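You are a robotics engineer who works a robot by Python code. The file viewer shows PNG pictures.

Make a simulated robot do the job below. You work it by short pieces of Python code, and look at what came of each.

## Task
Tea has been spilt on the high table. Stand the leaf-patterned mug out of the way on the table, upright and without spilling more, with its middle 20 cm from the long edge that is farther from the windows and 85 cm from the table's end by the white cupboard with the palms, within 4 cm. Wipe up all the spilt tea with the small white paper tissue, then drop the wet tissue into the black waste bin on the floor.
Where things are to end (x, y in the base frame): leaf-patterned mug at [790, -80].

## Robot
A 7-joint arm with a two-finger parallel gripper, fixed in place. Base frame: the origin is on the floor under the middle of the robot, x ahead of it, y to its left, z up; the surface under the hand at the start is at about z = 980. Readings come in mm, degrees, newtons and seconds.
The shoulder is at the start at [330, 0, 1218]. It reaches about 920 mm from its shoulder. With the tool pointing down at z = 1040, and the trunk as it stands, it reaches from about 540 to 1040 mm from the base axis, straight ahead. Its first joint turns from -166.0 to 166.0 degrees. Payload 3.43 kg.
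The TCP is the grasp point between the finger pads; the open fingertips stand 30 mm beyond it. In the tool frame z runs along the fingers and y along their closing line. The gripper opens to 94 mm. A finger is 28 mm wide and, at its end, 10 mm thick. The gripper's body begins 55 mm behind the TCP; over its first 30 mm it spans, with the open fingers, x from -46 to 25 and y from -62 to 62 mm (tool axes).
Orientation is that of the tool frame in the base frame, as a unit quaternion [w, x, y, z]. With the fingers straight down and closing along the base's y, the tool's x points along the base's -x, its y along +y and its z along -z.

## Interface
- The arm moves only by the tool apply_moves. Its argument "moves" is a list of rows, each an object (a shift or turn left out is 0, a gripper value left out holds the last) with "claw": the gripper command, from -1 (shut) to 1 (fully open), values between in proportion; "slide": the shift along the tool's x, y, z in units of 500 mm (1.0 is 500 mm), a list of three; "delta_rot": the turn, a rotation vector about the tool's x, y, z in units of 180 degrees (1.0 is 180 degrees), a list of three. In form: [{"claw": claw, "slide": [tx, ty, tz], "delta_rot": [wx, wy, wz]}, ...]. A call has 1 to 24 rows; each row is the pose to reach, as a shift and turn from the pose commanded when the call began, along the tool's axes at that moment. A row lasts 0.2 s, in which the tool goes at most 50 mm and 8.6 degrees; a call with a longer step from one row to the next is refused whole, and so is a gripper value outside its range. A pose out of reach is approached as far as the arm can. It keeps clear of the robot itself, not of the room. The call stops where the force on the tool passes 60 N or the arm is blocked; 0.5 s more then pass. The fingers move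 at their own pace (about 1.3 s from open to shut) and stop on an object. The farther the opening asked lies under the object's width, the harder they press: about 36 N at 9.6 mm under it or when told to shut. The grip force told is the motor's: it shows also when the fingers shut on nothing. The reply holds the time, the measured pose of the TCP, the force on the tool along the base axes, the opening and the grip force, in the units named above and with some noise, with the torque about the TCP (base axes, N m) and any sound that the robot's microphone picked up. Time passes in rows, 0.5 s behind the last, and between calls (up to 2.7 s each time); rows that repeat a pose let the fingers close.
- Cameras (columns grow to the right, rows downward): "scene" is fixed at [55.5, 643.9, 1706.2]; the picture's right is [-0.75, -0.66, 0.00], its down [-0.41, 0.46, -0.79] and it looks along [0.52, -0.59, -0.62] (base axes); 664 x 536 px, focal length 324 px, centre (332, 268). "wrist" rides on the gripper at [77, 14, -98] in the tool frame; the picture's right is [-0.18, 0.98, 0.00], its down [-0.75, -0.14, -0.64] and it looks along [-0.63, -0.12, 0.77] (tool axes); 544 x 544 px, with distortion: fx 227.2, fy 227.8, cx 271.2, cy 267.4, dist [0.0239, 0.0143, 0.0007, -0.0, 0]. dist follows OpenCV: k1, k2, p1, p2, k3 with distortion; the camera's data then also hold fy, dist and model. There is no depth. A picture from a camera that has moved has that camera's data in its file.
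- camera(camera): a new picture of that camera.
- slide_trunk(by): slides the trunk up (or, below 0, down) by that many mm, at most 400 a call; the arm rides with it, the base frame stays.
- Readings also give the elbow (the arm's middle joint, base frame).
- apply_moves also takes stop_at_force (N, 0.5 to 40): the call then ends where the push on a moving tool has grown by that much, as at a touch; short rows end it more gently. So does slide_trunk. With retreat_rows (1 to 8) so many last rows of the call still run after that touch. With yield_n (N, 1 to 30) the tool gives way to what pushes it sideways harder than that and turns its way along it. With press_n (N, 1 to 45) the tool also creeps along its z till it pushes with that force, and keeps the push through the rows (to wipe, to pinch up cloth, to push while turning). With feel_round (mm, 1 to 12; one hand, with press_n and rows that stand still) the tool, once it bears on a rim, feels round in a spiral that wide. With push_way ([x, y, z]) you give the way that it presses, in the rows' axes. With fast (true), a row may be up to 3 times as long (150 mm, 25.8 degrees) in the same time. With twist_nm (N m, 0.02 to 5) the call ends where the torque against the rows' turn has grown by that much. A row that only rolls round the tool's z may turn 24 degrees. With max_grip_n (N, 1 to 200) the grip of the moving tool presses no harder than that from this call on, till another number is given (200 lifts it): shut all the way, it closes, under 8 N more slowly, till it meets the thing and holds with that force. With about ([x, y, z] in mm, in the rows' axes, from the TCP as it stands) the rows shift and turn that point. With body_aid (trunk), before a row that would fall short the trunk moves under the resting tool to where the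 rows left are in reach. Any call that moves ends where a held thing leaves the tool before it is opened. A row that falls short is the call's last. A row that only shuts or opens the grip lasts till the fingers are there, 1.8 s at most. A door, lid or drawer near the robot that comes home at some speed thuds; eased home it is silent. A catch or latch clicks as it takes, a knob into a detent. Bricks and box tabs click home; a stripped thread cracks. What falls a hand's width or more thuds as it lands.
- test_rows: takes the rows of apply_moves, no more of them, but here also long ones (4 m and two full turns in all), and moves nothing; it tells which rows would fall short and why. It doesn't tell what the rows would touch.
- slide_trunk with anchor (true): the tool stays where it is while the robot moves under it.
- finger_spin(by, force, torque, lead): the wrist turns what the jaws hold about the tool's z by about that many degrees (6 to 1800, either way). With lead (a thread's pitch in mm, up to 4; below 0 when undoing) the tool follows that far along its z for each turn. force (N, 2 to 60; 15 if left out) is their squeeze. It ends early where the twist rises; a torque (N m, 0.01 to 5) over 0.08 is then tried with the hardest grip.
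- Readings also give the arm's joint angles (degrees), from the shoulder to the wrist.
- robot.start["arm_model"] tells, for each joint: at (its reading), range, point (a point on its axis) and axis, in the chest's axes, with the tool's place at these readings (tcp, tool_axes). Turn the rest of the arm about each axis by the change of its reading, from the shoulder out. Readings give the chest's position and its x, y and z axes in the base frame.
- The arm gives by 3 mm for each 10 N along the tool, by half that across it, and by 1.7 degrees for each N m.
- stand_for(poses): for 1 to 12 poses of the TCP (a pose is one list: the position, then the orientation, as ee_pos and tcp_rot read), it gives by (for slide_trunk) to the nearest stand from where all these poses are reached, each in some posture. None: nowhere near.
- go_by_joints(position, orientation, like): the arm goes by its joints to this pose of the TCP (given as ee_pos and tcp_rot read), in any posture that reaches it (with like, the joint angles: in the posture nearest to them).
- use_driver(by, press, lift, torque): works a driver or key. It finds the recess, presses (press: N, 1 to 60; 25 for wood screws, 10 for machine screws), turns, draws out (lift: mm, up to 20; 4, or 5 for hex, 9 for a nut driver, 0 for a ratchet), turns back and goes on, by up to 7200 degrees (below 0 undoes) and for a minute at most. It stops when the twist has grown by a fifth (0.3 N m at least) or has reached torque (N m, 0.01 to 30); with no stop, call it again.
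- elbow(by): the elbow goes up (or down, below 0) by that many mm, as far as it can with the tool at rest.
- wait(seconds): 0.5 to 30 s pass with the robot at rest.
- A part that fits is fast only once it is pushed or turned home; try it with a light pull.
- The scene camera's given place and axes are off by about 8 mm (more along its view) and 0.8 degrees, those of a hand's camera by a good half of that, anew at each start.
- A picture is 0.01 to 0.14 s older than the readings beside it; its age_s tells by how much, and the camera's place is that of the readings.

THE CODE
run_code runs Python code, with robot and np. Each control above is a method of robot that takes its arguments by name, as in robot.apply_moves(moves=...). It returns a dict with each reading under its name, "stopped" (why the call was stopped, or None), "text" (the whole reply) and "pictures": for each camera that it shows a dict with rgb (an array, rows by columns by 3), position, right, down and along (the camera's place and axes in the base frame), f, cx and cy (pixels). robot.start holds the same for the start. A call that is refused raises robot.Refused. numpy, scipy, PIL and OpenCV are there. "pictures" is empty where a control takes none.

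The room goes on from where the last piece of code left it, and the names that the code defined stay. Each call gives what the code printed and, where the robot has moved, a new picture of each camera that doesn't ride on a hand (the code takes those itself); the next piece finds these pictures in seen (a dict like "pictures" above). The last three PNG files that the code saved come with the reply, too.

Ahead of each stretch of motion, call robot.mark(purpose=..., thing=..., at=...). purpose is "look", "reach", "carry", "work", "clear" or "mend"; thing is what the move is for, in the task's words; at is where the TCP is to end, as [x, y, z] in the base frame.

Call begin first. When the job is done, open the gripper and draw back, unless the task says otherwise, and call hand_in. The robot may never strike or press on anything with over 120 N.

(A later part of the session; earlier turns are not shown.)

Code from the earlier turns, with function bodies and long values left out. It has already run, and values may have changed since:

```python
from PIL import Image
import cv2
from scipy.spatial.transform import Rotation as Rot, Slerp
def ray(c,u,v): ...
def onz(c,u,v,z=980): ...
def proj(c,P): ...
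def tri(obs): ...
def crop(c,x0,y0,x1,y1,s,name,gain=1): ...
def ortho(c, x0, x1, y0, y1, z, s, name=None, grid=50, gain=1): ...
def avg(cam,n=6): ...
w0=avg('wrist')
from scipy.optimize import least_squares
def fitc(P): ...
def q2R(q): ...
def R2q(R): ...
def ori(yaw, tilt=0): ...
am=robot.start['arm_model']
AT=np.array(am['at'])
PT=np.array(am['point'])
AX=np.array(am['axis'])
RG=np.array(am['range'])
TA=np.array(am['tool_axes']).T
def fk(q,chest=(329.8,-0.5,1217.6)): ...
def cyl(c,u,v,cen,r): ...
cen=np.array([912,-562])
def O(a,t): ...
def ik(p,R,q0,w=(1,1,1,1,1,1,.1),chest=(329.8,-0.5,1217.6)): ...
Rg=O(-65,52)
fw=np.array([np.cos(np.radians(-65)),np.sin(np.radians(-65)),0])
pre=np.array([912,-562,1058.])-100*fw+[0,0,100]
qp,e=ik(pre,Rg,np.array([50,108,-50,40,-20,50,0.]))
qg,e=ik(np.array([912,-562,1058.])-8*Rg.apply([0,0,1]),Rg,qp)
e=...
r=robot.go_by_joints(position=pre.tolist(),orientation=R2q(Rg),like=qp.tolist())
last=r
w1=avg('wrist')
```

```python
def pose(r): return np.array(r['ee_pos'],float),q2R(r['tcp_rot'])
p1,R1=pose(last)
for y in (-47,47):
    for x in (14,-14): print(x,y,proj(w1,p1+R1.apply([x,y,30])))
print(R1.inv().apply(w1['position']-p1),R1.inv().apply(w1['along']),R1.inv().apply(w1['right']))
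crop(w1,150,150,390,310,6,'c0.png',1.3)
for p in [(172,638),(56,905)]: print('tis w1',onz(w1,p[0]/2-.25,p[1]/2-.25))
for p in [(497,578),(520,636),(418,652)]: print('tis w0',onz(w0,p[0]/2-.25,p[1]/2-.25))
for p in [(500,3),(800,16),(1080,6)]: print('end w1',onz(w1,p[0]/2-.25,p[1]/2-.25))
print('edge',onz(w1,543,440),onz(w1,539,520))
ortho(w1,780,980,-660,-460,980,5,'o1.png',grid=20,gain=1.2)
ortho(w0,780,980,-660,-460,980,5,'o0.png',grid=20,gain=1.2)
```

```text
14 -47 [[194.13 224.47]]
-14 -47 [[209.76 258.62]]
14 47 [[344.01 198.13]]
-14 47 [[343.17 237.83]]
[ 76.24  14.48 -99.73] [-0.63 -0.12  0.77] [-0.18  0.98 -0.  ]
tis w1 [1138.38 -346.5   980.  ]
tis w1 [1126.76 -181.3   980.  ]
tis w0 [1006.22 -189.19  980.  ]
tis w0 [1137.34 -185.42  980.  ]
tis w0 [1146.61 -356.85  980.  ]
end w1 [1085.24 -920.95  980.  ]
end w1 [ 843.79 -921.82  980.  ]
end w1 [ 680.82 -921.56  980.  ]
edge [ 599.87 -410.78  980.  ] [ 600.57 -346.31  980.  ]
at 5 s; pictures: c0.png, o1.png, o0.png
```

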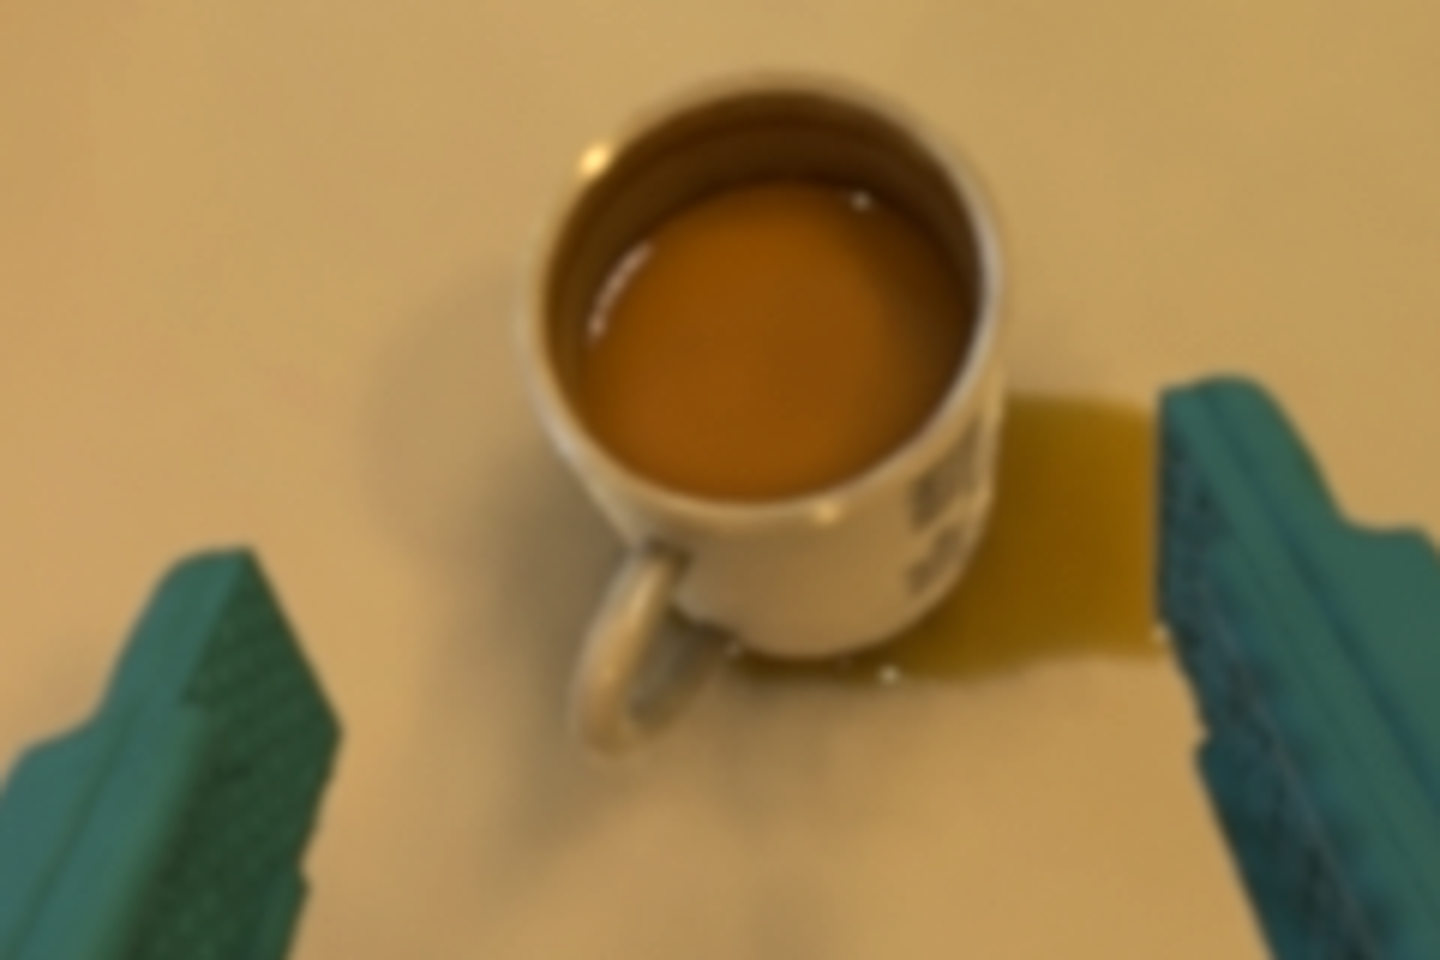

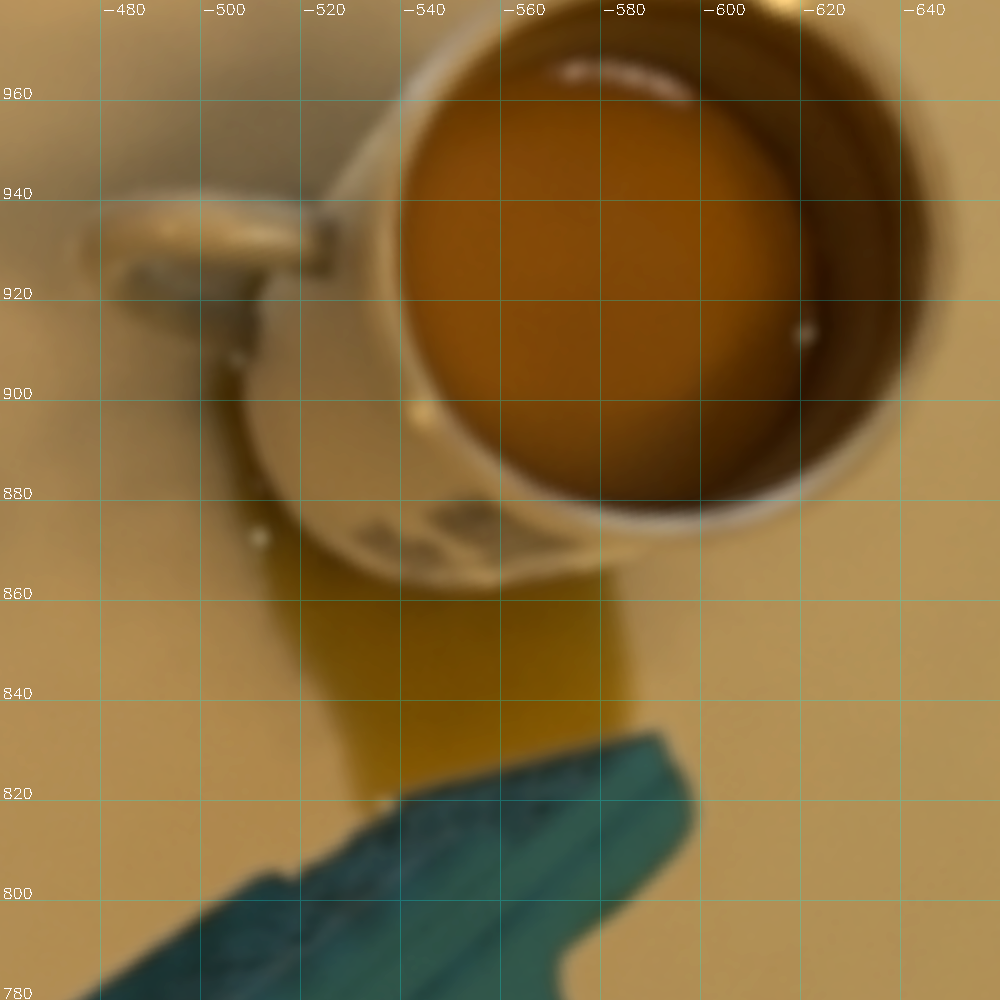

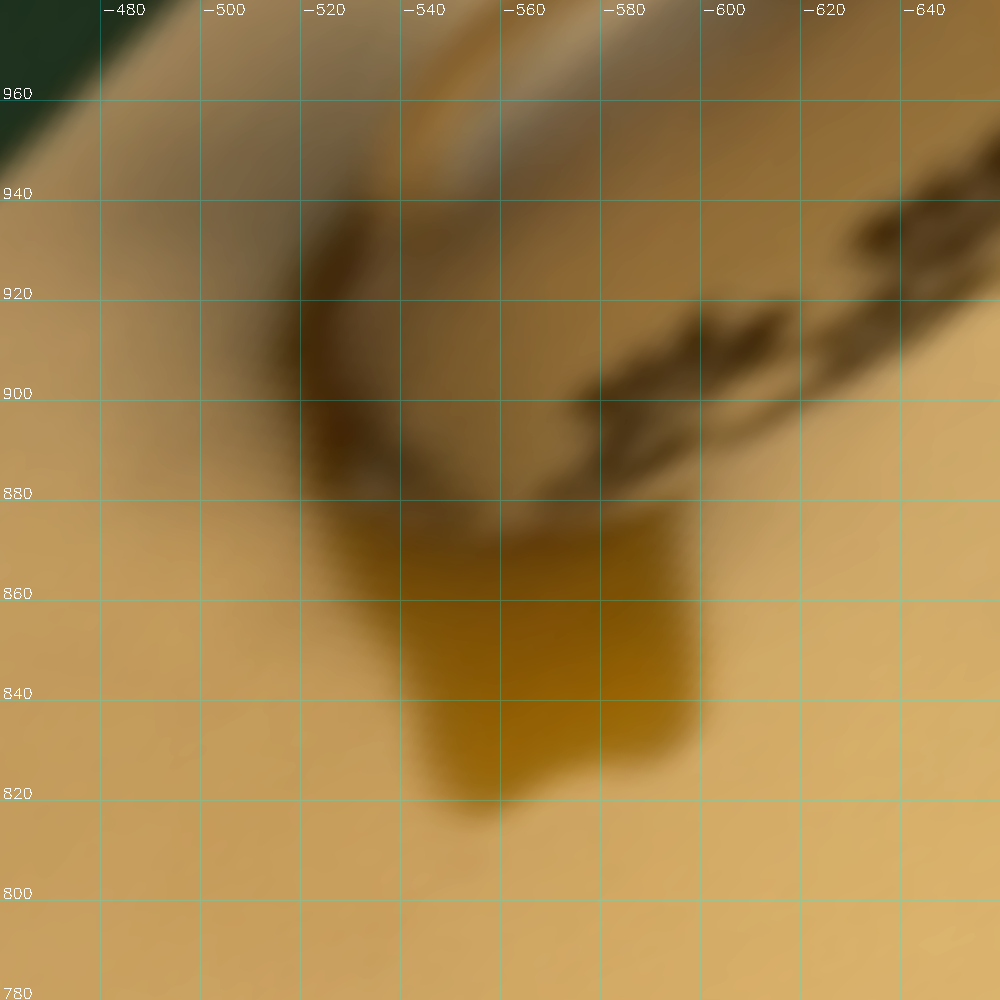

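```python
CT_pos=np.array([77,14,-98.])
def camR(c): return np.stack([c['right'],c['down'],c['along']],1)
p0,R0s=pose(robot.start)
MR=R1.inv().as_matrix()@camR(w1); print(MR, R0s.inv().as_matrix()@camR(w0), R0s.inv().apply(w0['position']-p0))
MR=Rot.from_matrix([MR,R0s.inv().as_matrix()@camR(w0)]).mean().as_matrix()
MP=(R1.inv().apply(w1['position']-p1)+R0s.inv().apply(w0['position']-p0))/2
print(MP)
def fix(c,e):
    Rt=camR(c)@MR.T
    d=dict(c);d['position']=c['position']+Rt@e[:3]
    M=Rt@Rot.from_rotvec(np.radians(e[3:6])).as_matrix()@MR
    d['right'],d['down'],d['along']=M.T
    return d
ct=dict(w1);ct['position']=CT_pos;ct['right'],ct['down'],ct['along']=MR.T
cv=lambda a,b:(150+(a+.5)/6-.5,150+(b+.5)/6-.5)
tips=[([14,-47,30],cv(250,546)),([-14,-47,30],cv(344,735)),([14,47,30],cv(1160,388)),([-14,47,30],cv(1156,615))]
# inner rim
rim1=[cv(*p) for p in [(545,310),(565,220),(630,140),(700,103),(780,90),(860,105),(935,155),(978,230),(983,300),(960,375),(900,450),(820,492),(740,502),(660,485),(590,435),(555,370)]]
rim0=[(40+(a+.5)/10-.5,235+(b+.5)/10-.5) for a,b in [(200,725),(230,688),(300,675),(380,685),(470,718),(540,765),(572,815),(550,848),(490,868),(400,860),(310,830),(230,778)]]
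def res(x):
    e=x[:6];zt=x[6];mx,my,mz,mr=x[7:11]
    a=fix(w0,e);b=fix(w1,e);t=fix(ct,e)
    out=[e[:3]/5,e[3:]/0.45,[(zt-980)/4]]
    for P,uv in tips: out.append((proj(t,np.array(P,float))[0]-uv)/2)
    out.append((onz(a,520/2-.25,636/2-.25,zt)-onz(b,56/2-.25,905/2-.25,zt))[:2]/4)
    out.append((onz(a,418/2-.25,652/2-.25,zt)-onz(b,172/2-.25,638/2-.25,zt))[:2]/4)
    out.append([(onz(a,100,131,zt)[0]-onz(b,541,480,zt)[0])/4])
    for p in rim1: P=onz(b,*p,mz);out.append([(np.hypot(P[0]-mx,P[1]-my)-mr)/1])
    for p in rim0: P=onz(a,*p,mz);out.append([(np.hypot(P[0]-mx,P[1]-my)-mr)/3])
    for p in [(740,645),(810,657),(880,640),(940,595),(980,530)]:
        P=onz(b,*cv(*p),zt+4);out.append([(np.hypot(P[0]-mx,P[1]-my)-mr-3.5)/3])
    return np.concatenate(out)
s=least_squares(res,[0,0,0,0,0,0,980,905,-553,1078,36]);print(s.x,s.fun)
print(np.sqrt(np.diag(np.linalg.inv(s.jac.T@s.jac))))
E=s.x[:6]
b=fix(w1,E);a=fix(w0,E)
cen=s.x[7:9]
print(cyl(b,*cv(662,562),cen,40))
for p in [(625,700),(770,545)]: print(cyl(a,40+p[0]/10-.5,235+p[1]/10-.5,cen,40))
for z in (1030,1040,1050): print(onz(b,*cv(605,755),z)[:2]-cen, onz(a,40+82-.5,235+65-.5,z)[:2]-cen)
for p in [(500,3),(800,16),(1080,6)]: print('end w1',onz(b,p[0]/2-.25,p[1]/2-.25,s.x[6]))
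for p in [(0,301),(400,220),(800,120),(1087,25)]: print('edge w',onz(a,p[0]/2,p[1]/2,s.x[6]))
ortho(b,820,1020,-660,-460,s.x[9],5,'o1.png',grid=20,gain=1.2)
```

```text
[[-0.18 -0.75 -0.63]
 [ 0.98 -0.14 -0.12]
 [-0.   -0.64  0.77]] [[-0.19 -0.75 -0.63]
 [ 0.98 -0.14 -0.12]
 [ 0.   -0.64  0.77]] [ 78.17  14.86 -99.1 ]
[ 77.2   14.67 -99.42]
[   6.21    3.41    5.96    0.05   -0.34    0.12  978.24  902.   -553.88
 1078.71   35.52] [ 1.24  0.68  1.19  0.1  -0.76  0.27 -0.44  0.24 -0.45  0.47  0.07 -0.14
 -0.05 -0.08  0.03  0.24  0.33 -0.14 -0.47 -1.13 -0.14  0.18  0.31  0.1
 -0.05 -0.09  0.05  0.26  0.14  0.08  0.34  0.25  0.06  0.14  0.16 -0.21
 -0.18 -0.26 -0.36 -0.47 -0.57 -0.29  0.27 -0.02 -0.01 -0.35 -0.56 -0.47
 -0.23 -0.38 -0.47 -0.44  0.01]
[1.2  0.87 1.57 0.23 0.24 0.2  2.71 1.07 1.71 3.08 0.57]
(array([ 913.53, -515.58, 1041.05]), np.float64(73.23746585800681), np.True_)
(array([ 909.05, -514.5 , 1057.41]), np.float64(79.84906662683895), np.True_)
(array([ 916.95, -516.78,  998.33]), np.float64(68.05847567151633), np.True_)
[13.07 74.75] [25.09 61.96]
[10.23 75.55] [15.94 73.5 ]
[ 7.39 76.35] [ 6.79 85.05]
end w1 [1085.17 -928.17  978.24]
end w1 [ 843.83 -929.07  978.24]
end w1 [ 680.82 -928.85  978.24]
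edge w [ 595.12 -514.5   978.24]
edge w [ 593.41 -160.1   978.24]
edge w [595.11 140.11 978.24]
edge w [594.48 298.29 978.24]
at 5 s; pictures: o1.png
```

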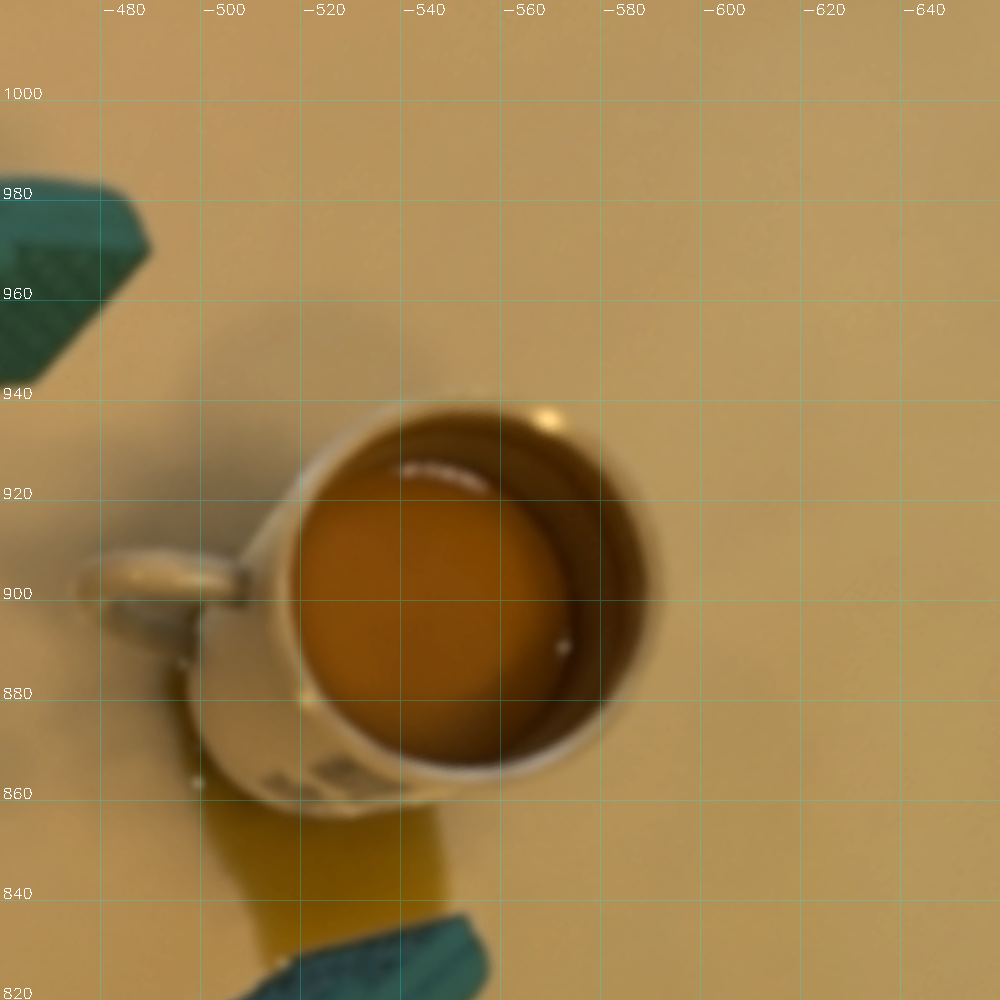

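```python
cmd=[pre.copy(),Rg]
def rows_from(poses,base=None):
    p,R=base or cmd
    out=[]
    for ps in poses:
        row={'slide':(R.inv().apply(ps[0]-p)/500).tolist(),'delta_rot':((R.inv()*ps[1]).as_rotvec()/np.pi).tolist()}
        if len(ps)>2 and ps[2] is not None: row['claw']=float(ps[2])
        out.append(row)
    return out
def run(poses,quiet=False,**kw):
    global cmd,last
    r=robot.apply_moves(moves=rows_from(poses),**kw);last=r
    if r['stopped']: cmd=list(pose(r))
    else: cmd=[np.array(poses[-1][0],float),poses[-1][1]]
    p,R=pose(r)
    if not quiet: print(r['text'])
    print('stopped',r['stopped'],'err',p-poses[-1][0],np.degrees((R*poses[-1][1].inv()).as_rotvec()))
    return r
def test(poses): print(robot.test_rows(moves=rows_from(poses))['text'])
def ease(n): t=np.arange(1,n+1)/n; return 0.5-0.5*np.cos(np.pi*t)
def line(p,R,n,start=None):
    p0,R0_=start or cmd
    sl=Slerp([0,1],Rot.concatenate([R0_,R]))
    return [(p0+(np.array(p)-p0)*s,sl(min(s,1))) for s in ease(n)]
def wrist(n=4,name='w.png'):
    c=fix(avg('wrist',n),E)
    if name: Image.fromarray(c['rgb']).resize((1088,1088),Image.LANCZOS).save(name)
    return c
zg=Rg.apply([0,0,1])
G=np.array([902,-553.7,1055.])-6*zg
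ps=line(G,Rg,9);test(ps)
robot.mark(purpose='reach',thing='leaf-patterned mug',at=G.tolist())
r=run(ps)
w2=wrist()
ortho(w2,820,1020,-660,-460,1078.7,5,'o1.png',grid=20,gain=1.2)
```

```text
every row is in reach
clock: 7.4
ee_pos: [900.1, -548.9, 1059.1]
tcp_rot: [0.235, 0.759, -0.482, 0.369]
wrist_force: [0.0, -0.1, -0.6]
torque: [-0.01, 0.02, 0.03]
grip_width: 94.0
finger_force: 0.0
joint angles: [63.8, 100.0, -110.9, 49.8, -116.4, 51.5, 68.2]
elbow: [521.5, -314.5, 1271.3]
joints allow a turn about the tool's z of: [110.0, -240.0]
trunk travel left (down, up): [-413.0, 197.0]
chest position: [329.2, 0.1, 1219.8]
chest axes: [[1.0, 0.0, -0.0002], [0.0, 1.0, 0.0001], [0.0002, -0.0001, 1.0]]
stopped None err [0.1  0.51 0.41] [0.07 0.1  0.14]
at 7 s; pictures: scene, w.png, o1.png
```

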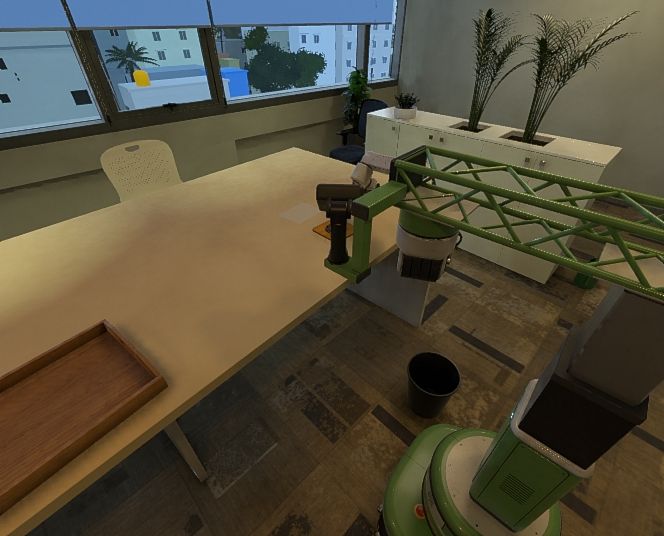

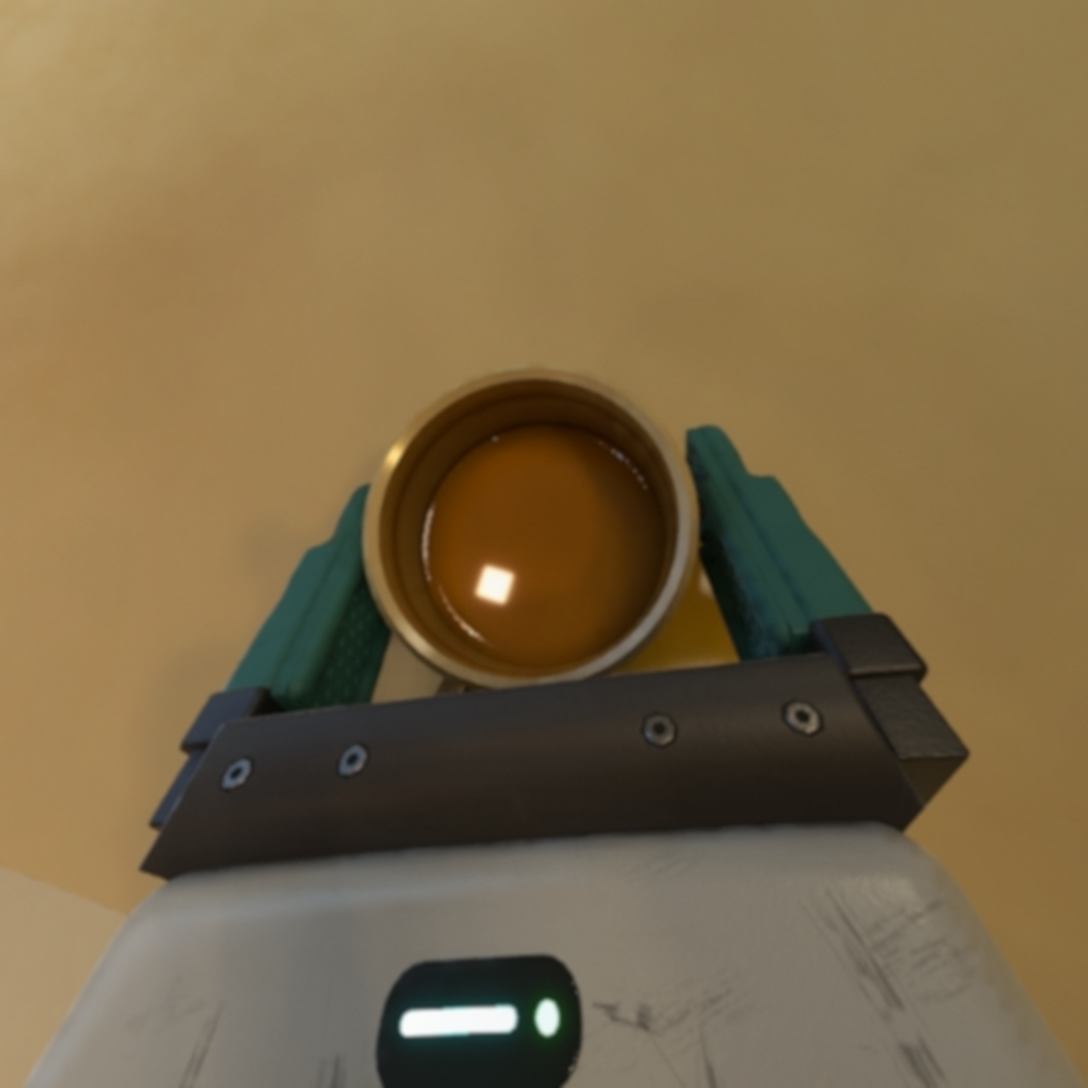

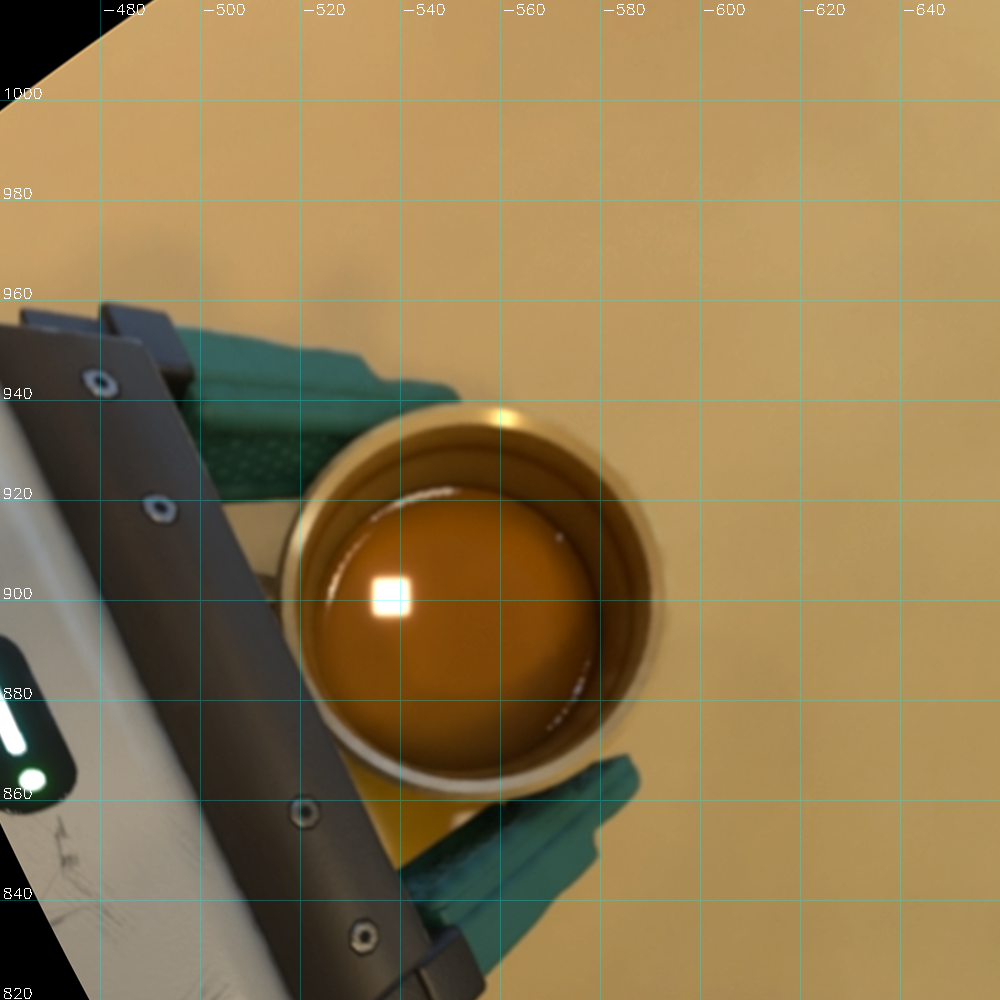

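```python
G=G-1.8*np.array([.906,.423,0])
r=run([(G,Rg,0.85),(G,Rg,0.72),(G,Rg,0.3)])
print(pose(r)[0])
from scipy.interpolate import CubicSpline
sm=lambda t:(lambda u:u*u*(3-2*u))(np.clip(t,0,1))
aP=-20
RP=O(aP,52)
PL=np.array([792,-80,1055.])-6*RP.apply([0,0,1])
ps=[]
for i in range(1,25):
    t=i/24;s=sm((t-0.1)/0.82)
    p=G+(PL-G)*s;p[2]=G[2]+60*sm(t/0.3)-52*sm((t-0.72)/0.28)
    ps.append((p,O(-65+(aP+65)*s,52)))
print(np.array([p[0] for p in ps]));test(ps)
```

```text
clock: 9.3
ee_pos: [899.0, -550.1, 1059.0]
tcp_rot: [0.235, 0.759, -0.482, 0.37]
wrist_force: [1.5, 0.4, -0.8]
mean force: [-0.27, 0.28, -0.28]
torque: [0.04, 0.03, -0.05]
grip_width: 84.3
finger_force: 35.2
joint angles: [64.0, 100.0, -110.9, 49.9, -116.4, 51.3, 68.2]
elbow: [521.6, -315.4, 1271.3]
joints allow a turn about the tool's z of: [110.0, -240.0]
trunk travel left (down, up): [-413.0, 197.0]
chest position: [329.3, -0.0, 1219.7]
chest axes: [[1.0, 0.0, -0.0003], [0.0, 1.0, 0.0002], [0.0003, -0.0002, 1.0]]
stopped None err [0.63 0.08 0.31] [0.02 0.01 0.16]
[ 899.  -550.1 1059. ]
[[ 898.37 -550.18 1061.84]
 [ 898.37 -550.18 1070.01]
 [ 898.07 -548.89 1081.26]
 [ 896.29 -541.33 1093.67]
 [ 893.08 -527.65 1105.31]
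 [ 888.6  -508.59 1114.25]
 [ 883.04 -484.9  1118.56]
 [ 876.56 -457.31 1118.69]
 [ 869.34 -426.58 1118.69]
 [ 861.56 -393.44 1118.69]
 [ 853.38 -358.63 1118.69]
 [ 844.99 -322.91 1118.69]
 [ 836.56 -287.   1118.69]
 [ 828.26 -251.67 1118.69]
 [ 820.26 -217.63 1118.69]
 [ 812.75 -185.65 1118.69]
 [ 805.9  -156.46 1118.69]
 [ 799.87 -130.81 1117.03]
 [ 794.85 -109.43 1110.22]
 [ 791.01  -93.08 1100.03]
 [ 788.52  -82.49 1088.53]
 [ 787.56  -78.41 1077.77]
 [ 787.56  -78.38 1069.81]
 [ 787.56  -78.38 1066.69]]
every row is in reach
at 9 s; pictures: scene
```

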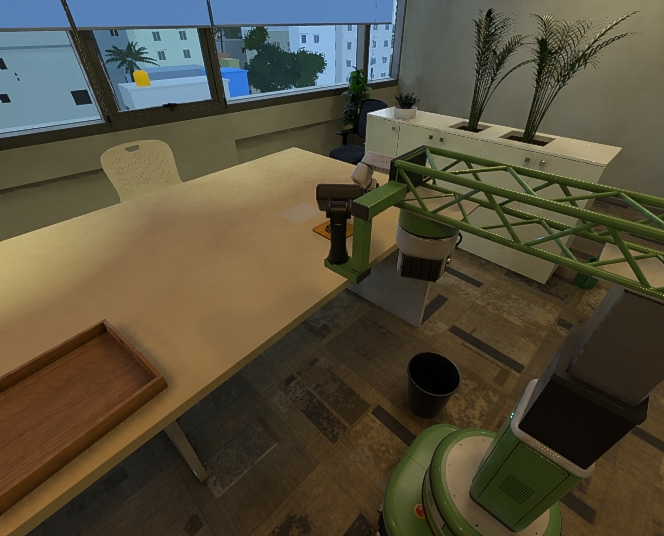

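```python
w3=wrist()
ortho(w3,820,1020,-660,-460,1078.7,5,'o1.png',grid=20,gain=1.2)
im=np.array(Image.fromarray(b['rgb'][150:310,180:380]).resize((1200,960),Image.BICUBIC))
th=np.linspace(0,2*np.pi,60)
for z,rr in [(1078.7,39.5),(1050,42.3),(1020,42.3),(990,42.3)]:
    for u,v in proj(b,np.stack([902+rr*np.cos(th),-554+rr*np.sin(th),th*0+z],1)):
        cv2.circle(im,(int((u-180+.5)*6),int((v-150+.5)*6)),2,(0,255,0),-1)
Image.fromarray(im).save('c0.png')
```

```text
at 9 s; pictures: w.png, o1.png, c0.png
```

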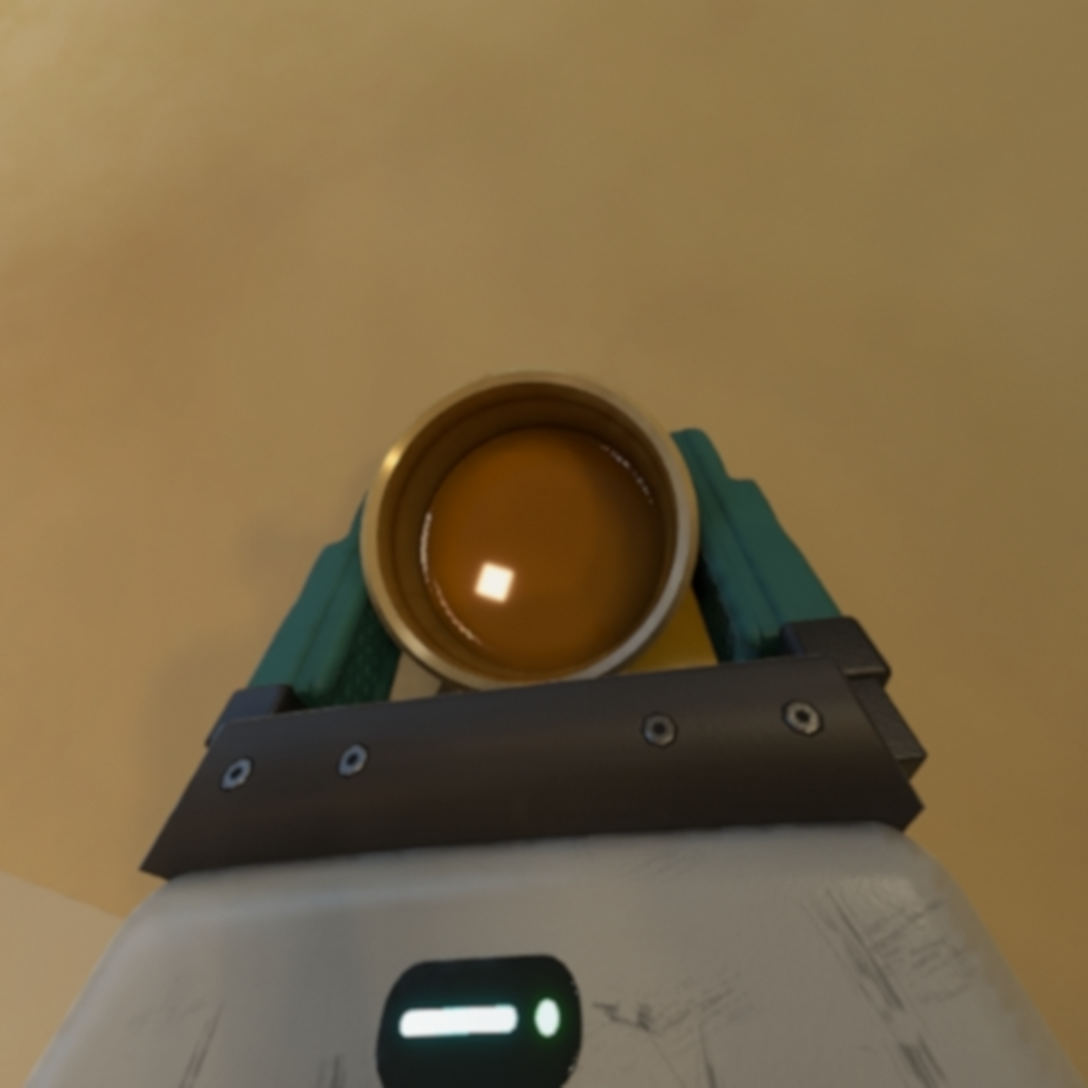

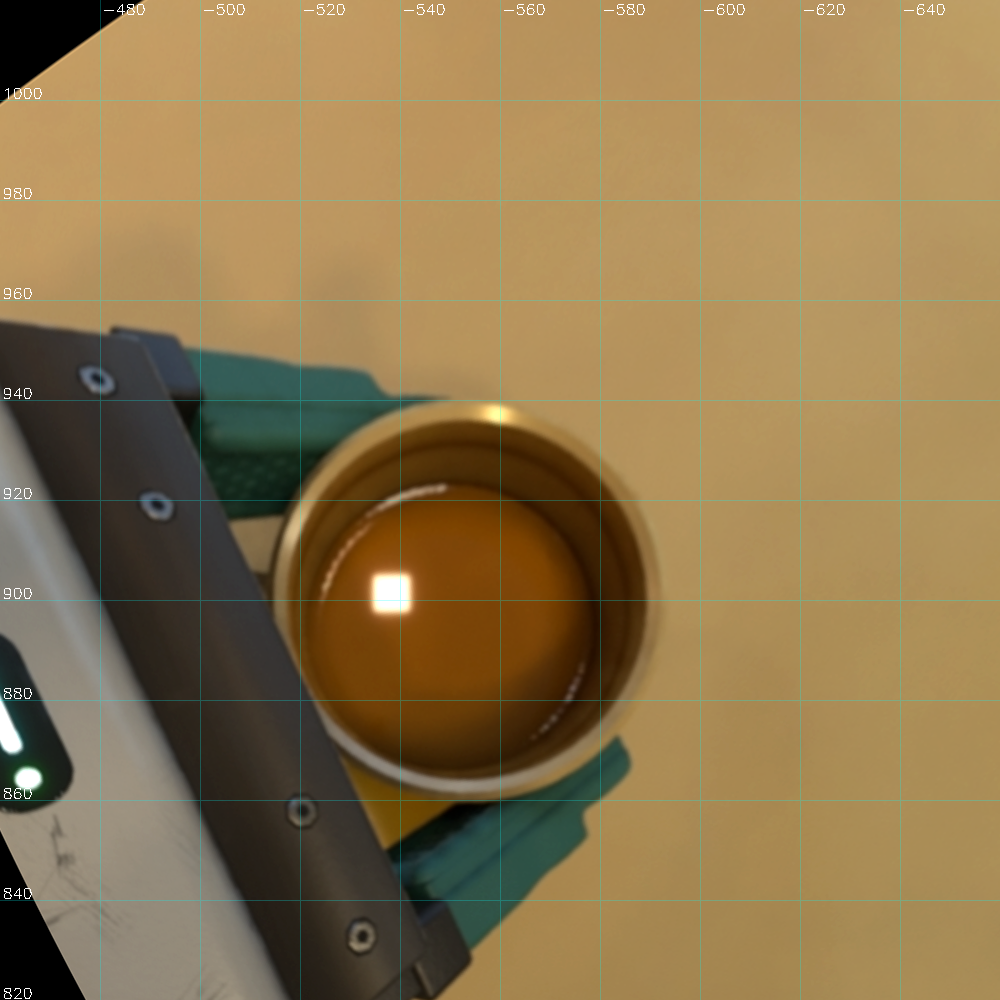

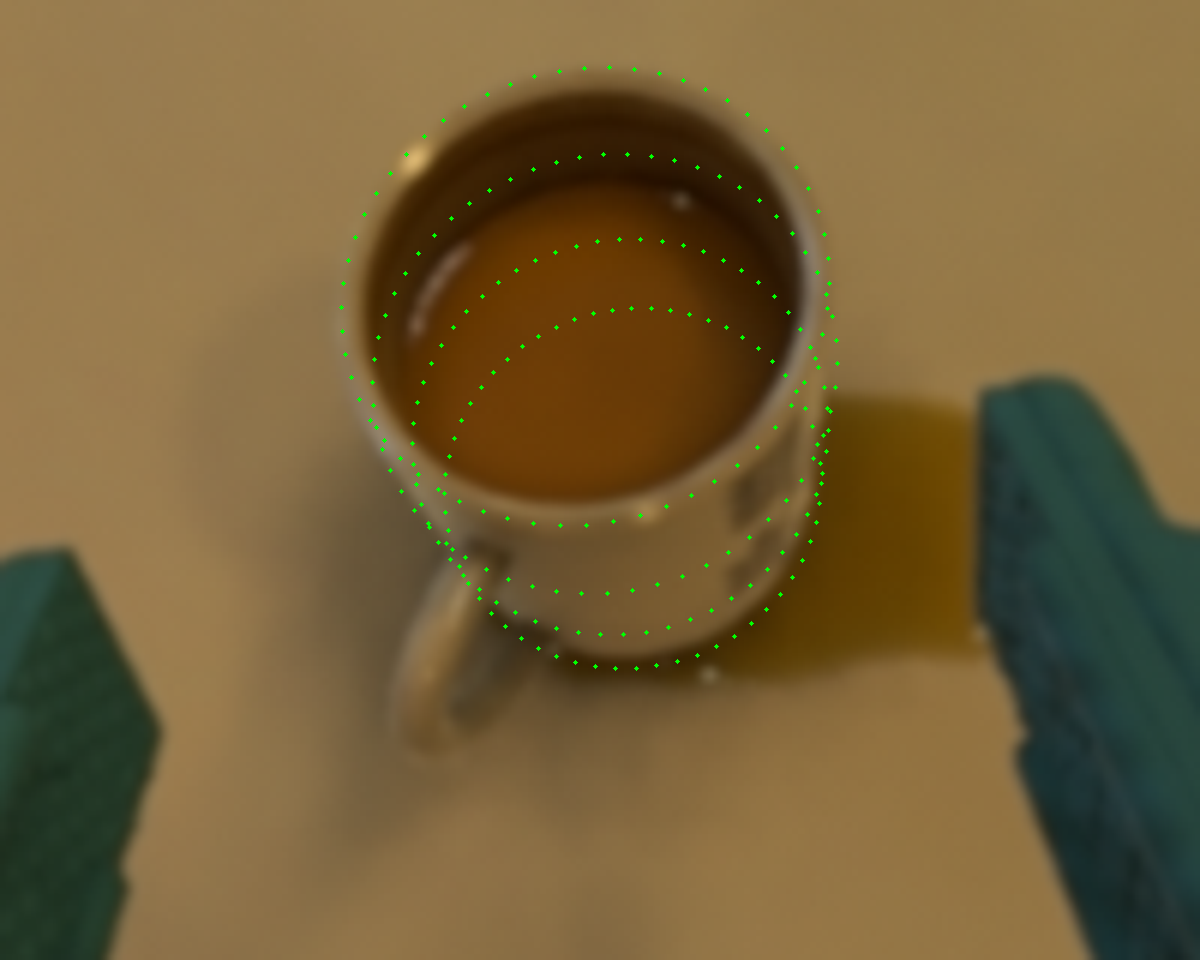

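```python
robot.mark(purpose='carry',thing='leaf-patterned mug',at=PL.tolist())
r=run(ps)
w4=wrist()
```

```text
clock: 14.5
ee_pos: [788.3, -77.8, 1067.0]
tcp_rot: [0.077, 0.885, -0.157, 0.431]
wrist_force: [-0.6, -0.2, -6.3]
torque: [0.01, 0.02, -0.01]
grip_width: 84.3
finger_force: 35.1
joint angles: [65.0, 103.8, -93.1, 133.5, -134.8, 80.9, 97.7]
elbow: [516.9, -311.8, 1306.9]
joints allow a turn about the tool's z of: [140.0, -50.0]
trunk travel left (down, up): [-413.0, 197.0]
chest position: [329.4, 0.2, 1219.6]
chest axes: [[1.0, 0.0, -0.0003], [0.0, 1.0, 0.0], [0.0003, 0.0, 1.0]]
stopped None err [0.74 0.58 0.31] [-0.03  0.07 -0.15]
at 15 s; pictures: scene, w.png
```

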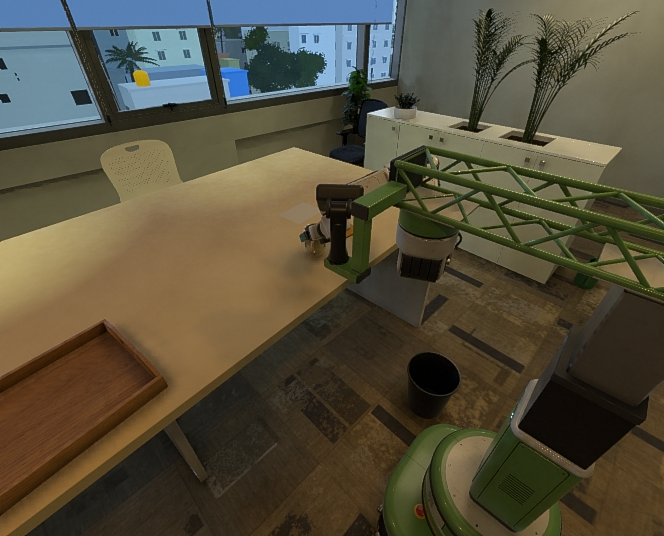

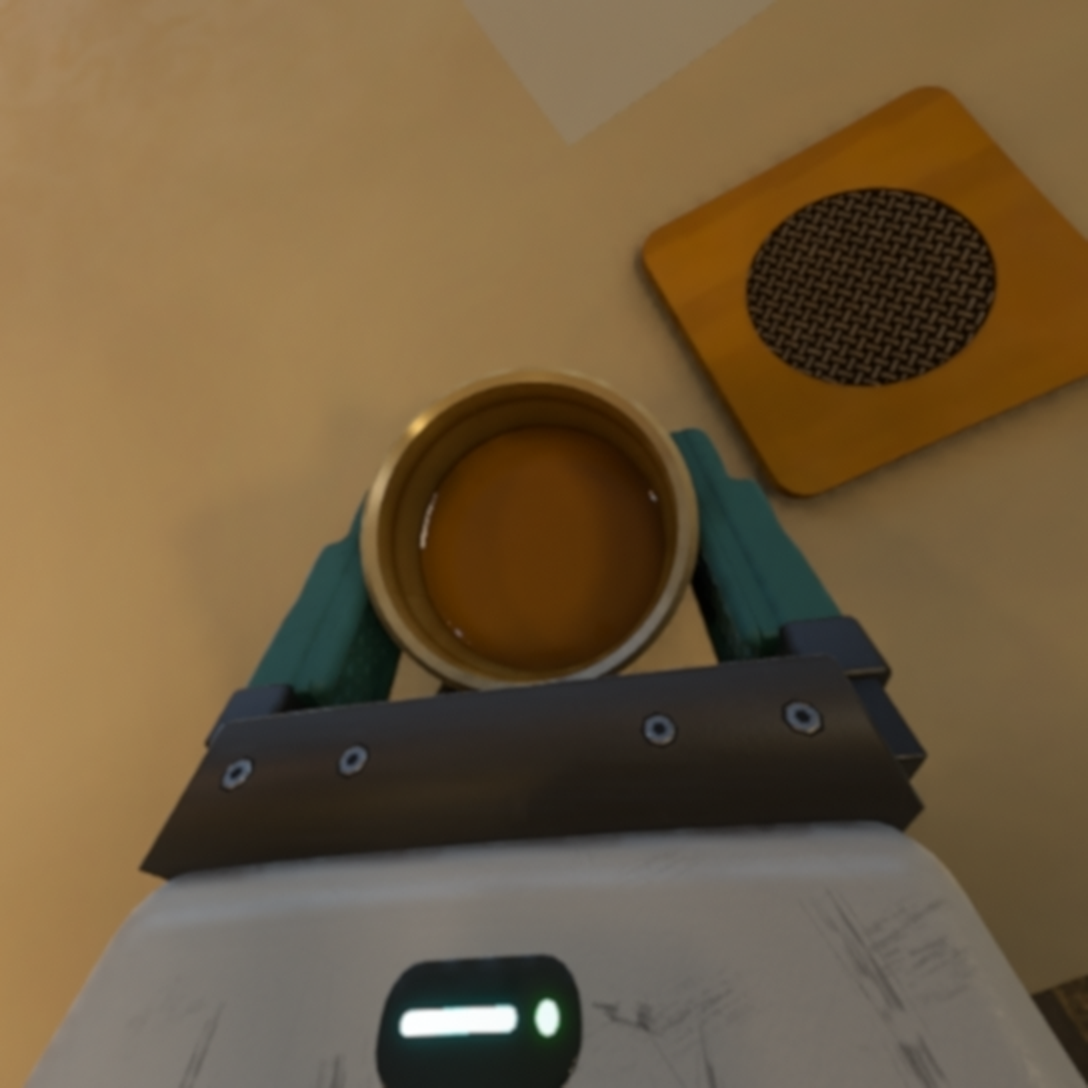

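```python
ps=[(PL+[0,0,d],RP) for d in (5.5,3,1.5,0.5,-0.5,-1.5,-2.5)]
r=run(ps,stop_at_force=5)
print('tissue corner',onz(w4,571/2-.25,145/2-.25,979),onz(w4,465/2,1,979),onz(w4,775/2,1,979))
for p in [(172,638),(56,905)]: print('tis w1',onz(b,p[0]/2-.25,p[1]/2-.25,979))
for p in [(497,578),(520,636),(418,652)]: print('tis w0',onz(a,p[0]/2-.25,p[1]/2-.25,979))
print(tri([(a,497/2-.25,578/2-.25),(w4,571/2-.25,145/2-.25)]))
```

```text
clock: 16.7
ee_pos: [786.4, -77.7, 1057.8]
tcp_rot: [0.078, 0.885, -0.158, 0.431]
wrist_force: [-0.5, -0.2, -6.5]
torque: [-0.01, 0.01, 0.03]
grip_width: 84.3
finger_force: 36.1
joint angles: [64.7, 102.8, -94.1, 133.6, -136.2, 81.2, 98.0]
elbow: [516.9, -313.4, 1297.8]
joints allow a turn about the tool's z of: [130.0, -50.0]
trunk travel left (down, up): [-414.0, 196.0]
chest position: [329.4, 0.2, 1219.5]
chest axes: [[1.0, 0.0001, -0.0003], [-0.0001, 1.0, 0.0], [0.0003, 0.0, 1.0]]
stopped in row 7: the force on the tool changed by as much as was asked; the commanded pose now lies on the row's line, as far along as the tool got
stopped stopped in row 7: the force on the tool changed by as much as was asked; the commanded pose now lies on the row's line, as far along as the tool got err [-1.16  0.68  1.61] [-0.08  0.08 -0.3 ]
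tissue corner [1001.39 -189.84  979.  ] [1125.49 -182.58  979.  ] [1008.22 -313.71  979.  ]
tis w1 [1141.49 -353.03  979.  ]
tis w1 [1130.88 -185.36  979.  ]
tis w0 [1000.15 -186.32  979.  ]
tis w0 [1131.59 -183.1   979.  ]
tis w0 [1140.71 -354.1   979.  ]
(array([ 982.91, -181.11,  995.9 ]), [np.float64(0.7429059403422891), np.float64(0.7429059403422589)])
at 17 s; pictures: scene
```

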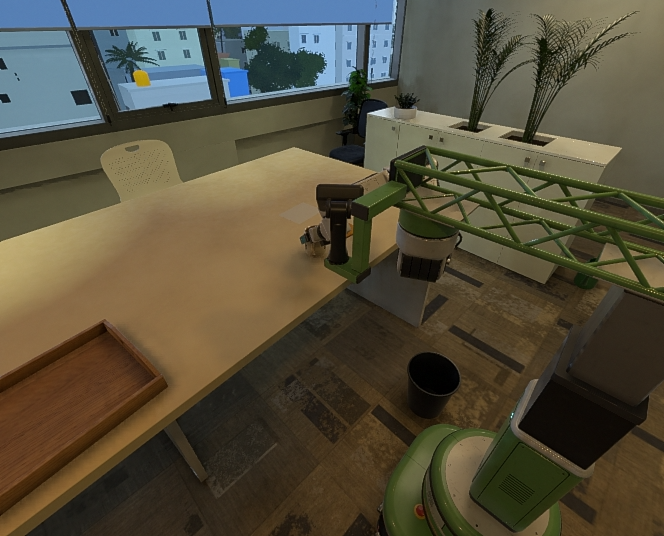

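```python
robot.mark(purpose='clear',thing='leaf-patterned mug',at=(cmd[0]+[0,0,85]).tolist())
pc=cmd[0]+[0,0,-0.5];Rc=cmd[1]
r=run([(pc,Rc),(pc,Rc,1)])
RT=O(0,42)
tipv=np.array([-14,0,30.])
T=np.array([1070,-270,979.])-RT.apply(tipv)
ps=[]
n=20
for i in range(1,n+1):
    t=i/n;s=sm((t-0.22)/0.74)
    p=pc+(T-pc)*s
    p[2]=pc[2]+90*sm(t/0.32)+(T[2]+14-pc[2]-90)*sm((t-0.5)/0.5)
    ps.append((p,O(aP*(1-s),52-10*s),1 if t<0.5 else 0.1))
print(np.array([p[0] for p in ps]));test(ps)
```

```text
clock: 17.5
ee_pos: [788.6, -77.3, 1057.4]
tcp_rot: [0.077, 0.885, -0.157, 0.432]
wrist_force: [0.1, 0.8, -0.3]
torque: [0.0, 0.03, -0.02]
grip_width: 93.9
finger_force: 0.0
joint angles: [64.8, 102.7, -94.2, 133.5, -136.4, 81.1, 97.9]
elbow: [517.4, -312.6, 1297.2]
joints allow a turn about the tool's z of: [130.0, -50.0]
trunk travel left (down, up): [-414.0, 196.0]
chest position: [329.2, 0.2, 1219.7]
chest axes: [[1.0, 0.0, -0.0002], [0.0, 1.0, 0.0], [0.0002, 0.0, 1.0]]
stopped None err [2.2 0.4 0.1] [ 0.03 -0.11  0.16]
[[ 786.4   -77.7  1063.21]
 [ 786.4   -77.7  1078.17]
 [ 786.4   -77.7  1098.09]
 [ 786.4   -77.7  1118.82]
 [ 787.71  -78.62 1136.26]
 [ 795.31  -83.96 1146.29]
 [ 808.79  -93.42 1147.3 ]
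 [ 827.14 -106.3  1147.3 ]
 [ 849.34 -121.88 1147.3 ]
 [ 874.38 -139.46 1147.3 ]
 [ 901.24 -158.32 1143.87]
 [ 928.92 -177.75 1134.55]
 [ 956.39 -197.03 1120.81]
 [ 982.64 -215.46 1104.13]
 [1006.67 -232.33 1085.98]
 [1027.45 -246.92 1067.83]
 [1043.97 -258.52 1051.15]
 [1055.22 -266.41 1037.42]
 [1060.18 -269.9  1028.1 ]
 [1060.33 -270.   1024.66]]
every row is in reach
at 18 s; pictures: scene
```

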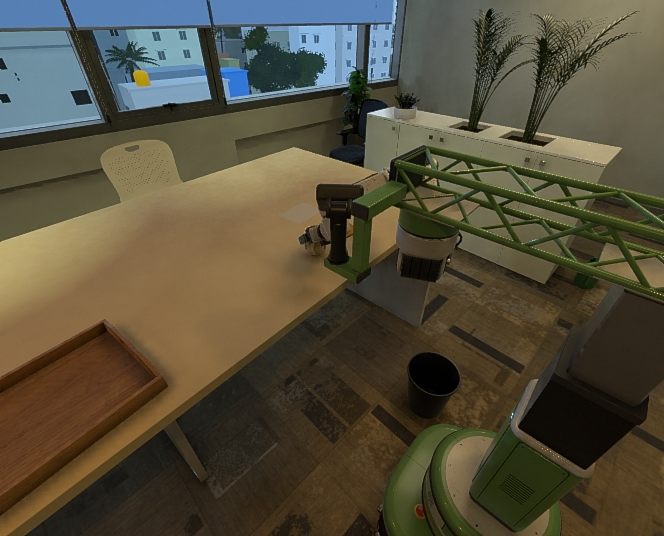

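```python
robot.mark(purpose='reach',thing='small white paper tissue',at=T.tolist())
r=run(ps)
w5=wrist()
ortho(w5,960,1180,-380,-160,979,4.5,'o1.png',grid=20,gain=1.2)
```

```text
clock: 21.9
ee_pos: [1062.1, -270.2, 1025.0]
tcp_rot: [-0.002, 0.933, 0.001, 0.36]
wrist_force: [0.5, 0.0, -0.1]
torque: [0.0, 0.04, -0.03]
grip_width: 52.1
finger_force: 0.0
joint angles: [50.3, 83.3, -83.9, 44.0, -92.6, 47.6, -9.2]
elbow: [595.0, -261.9, 1182.3]
joints allow a turn about the tool's z of: [180.0, -160.0]
trunk travel left (down, up): [-414.0, 196.0]
chest position: [329.3, 0.1, 1220.1]
chest axes: [[1.0, 0.0, -0.0003], [0.0, 1.0, 0.0001], [0.0003, -0.0001, 1.0]]
stopped None err [ 1.77 -0.2   0.34] [ 0.17 -0.2   0.19]
at 22 s; pictures: scene, w.png, o1.png
```

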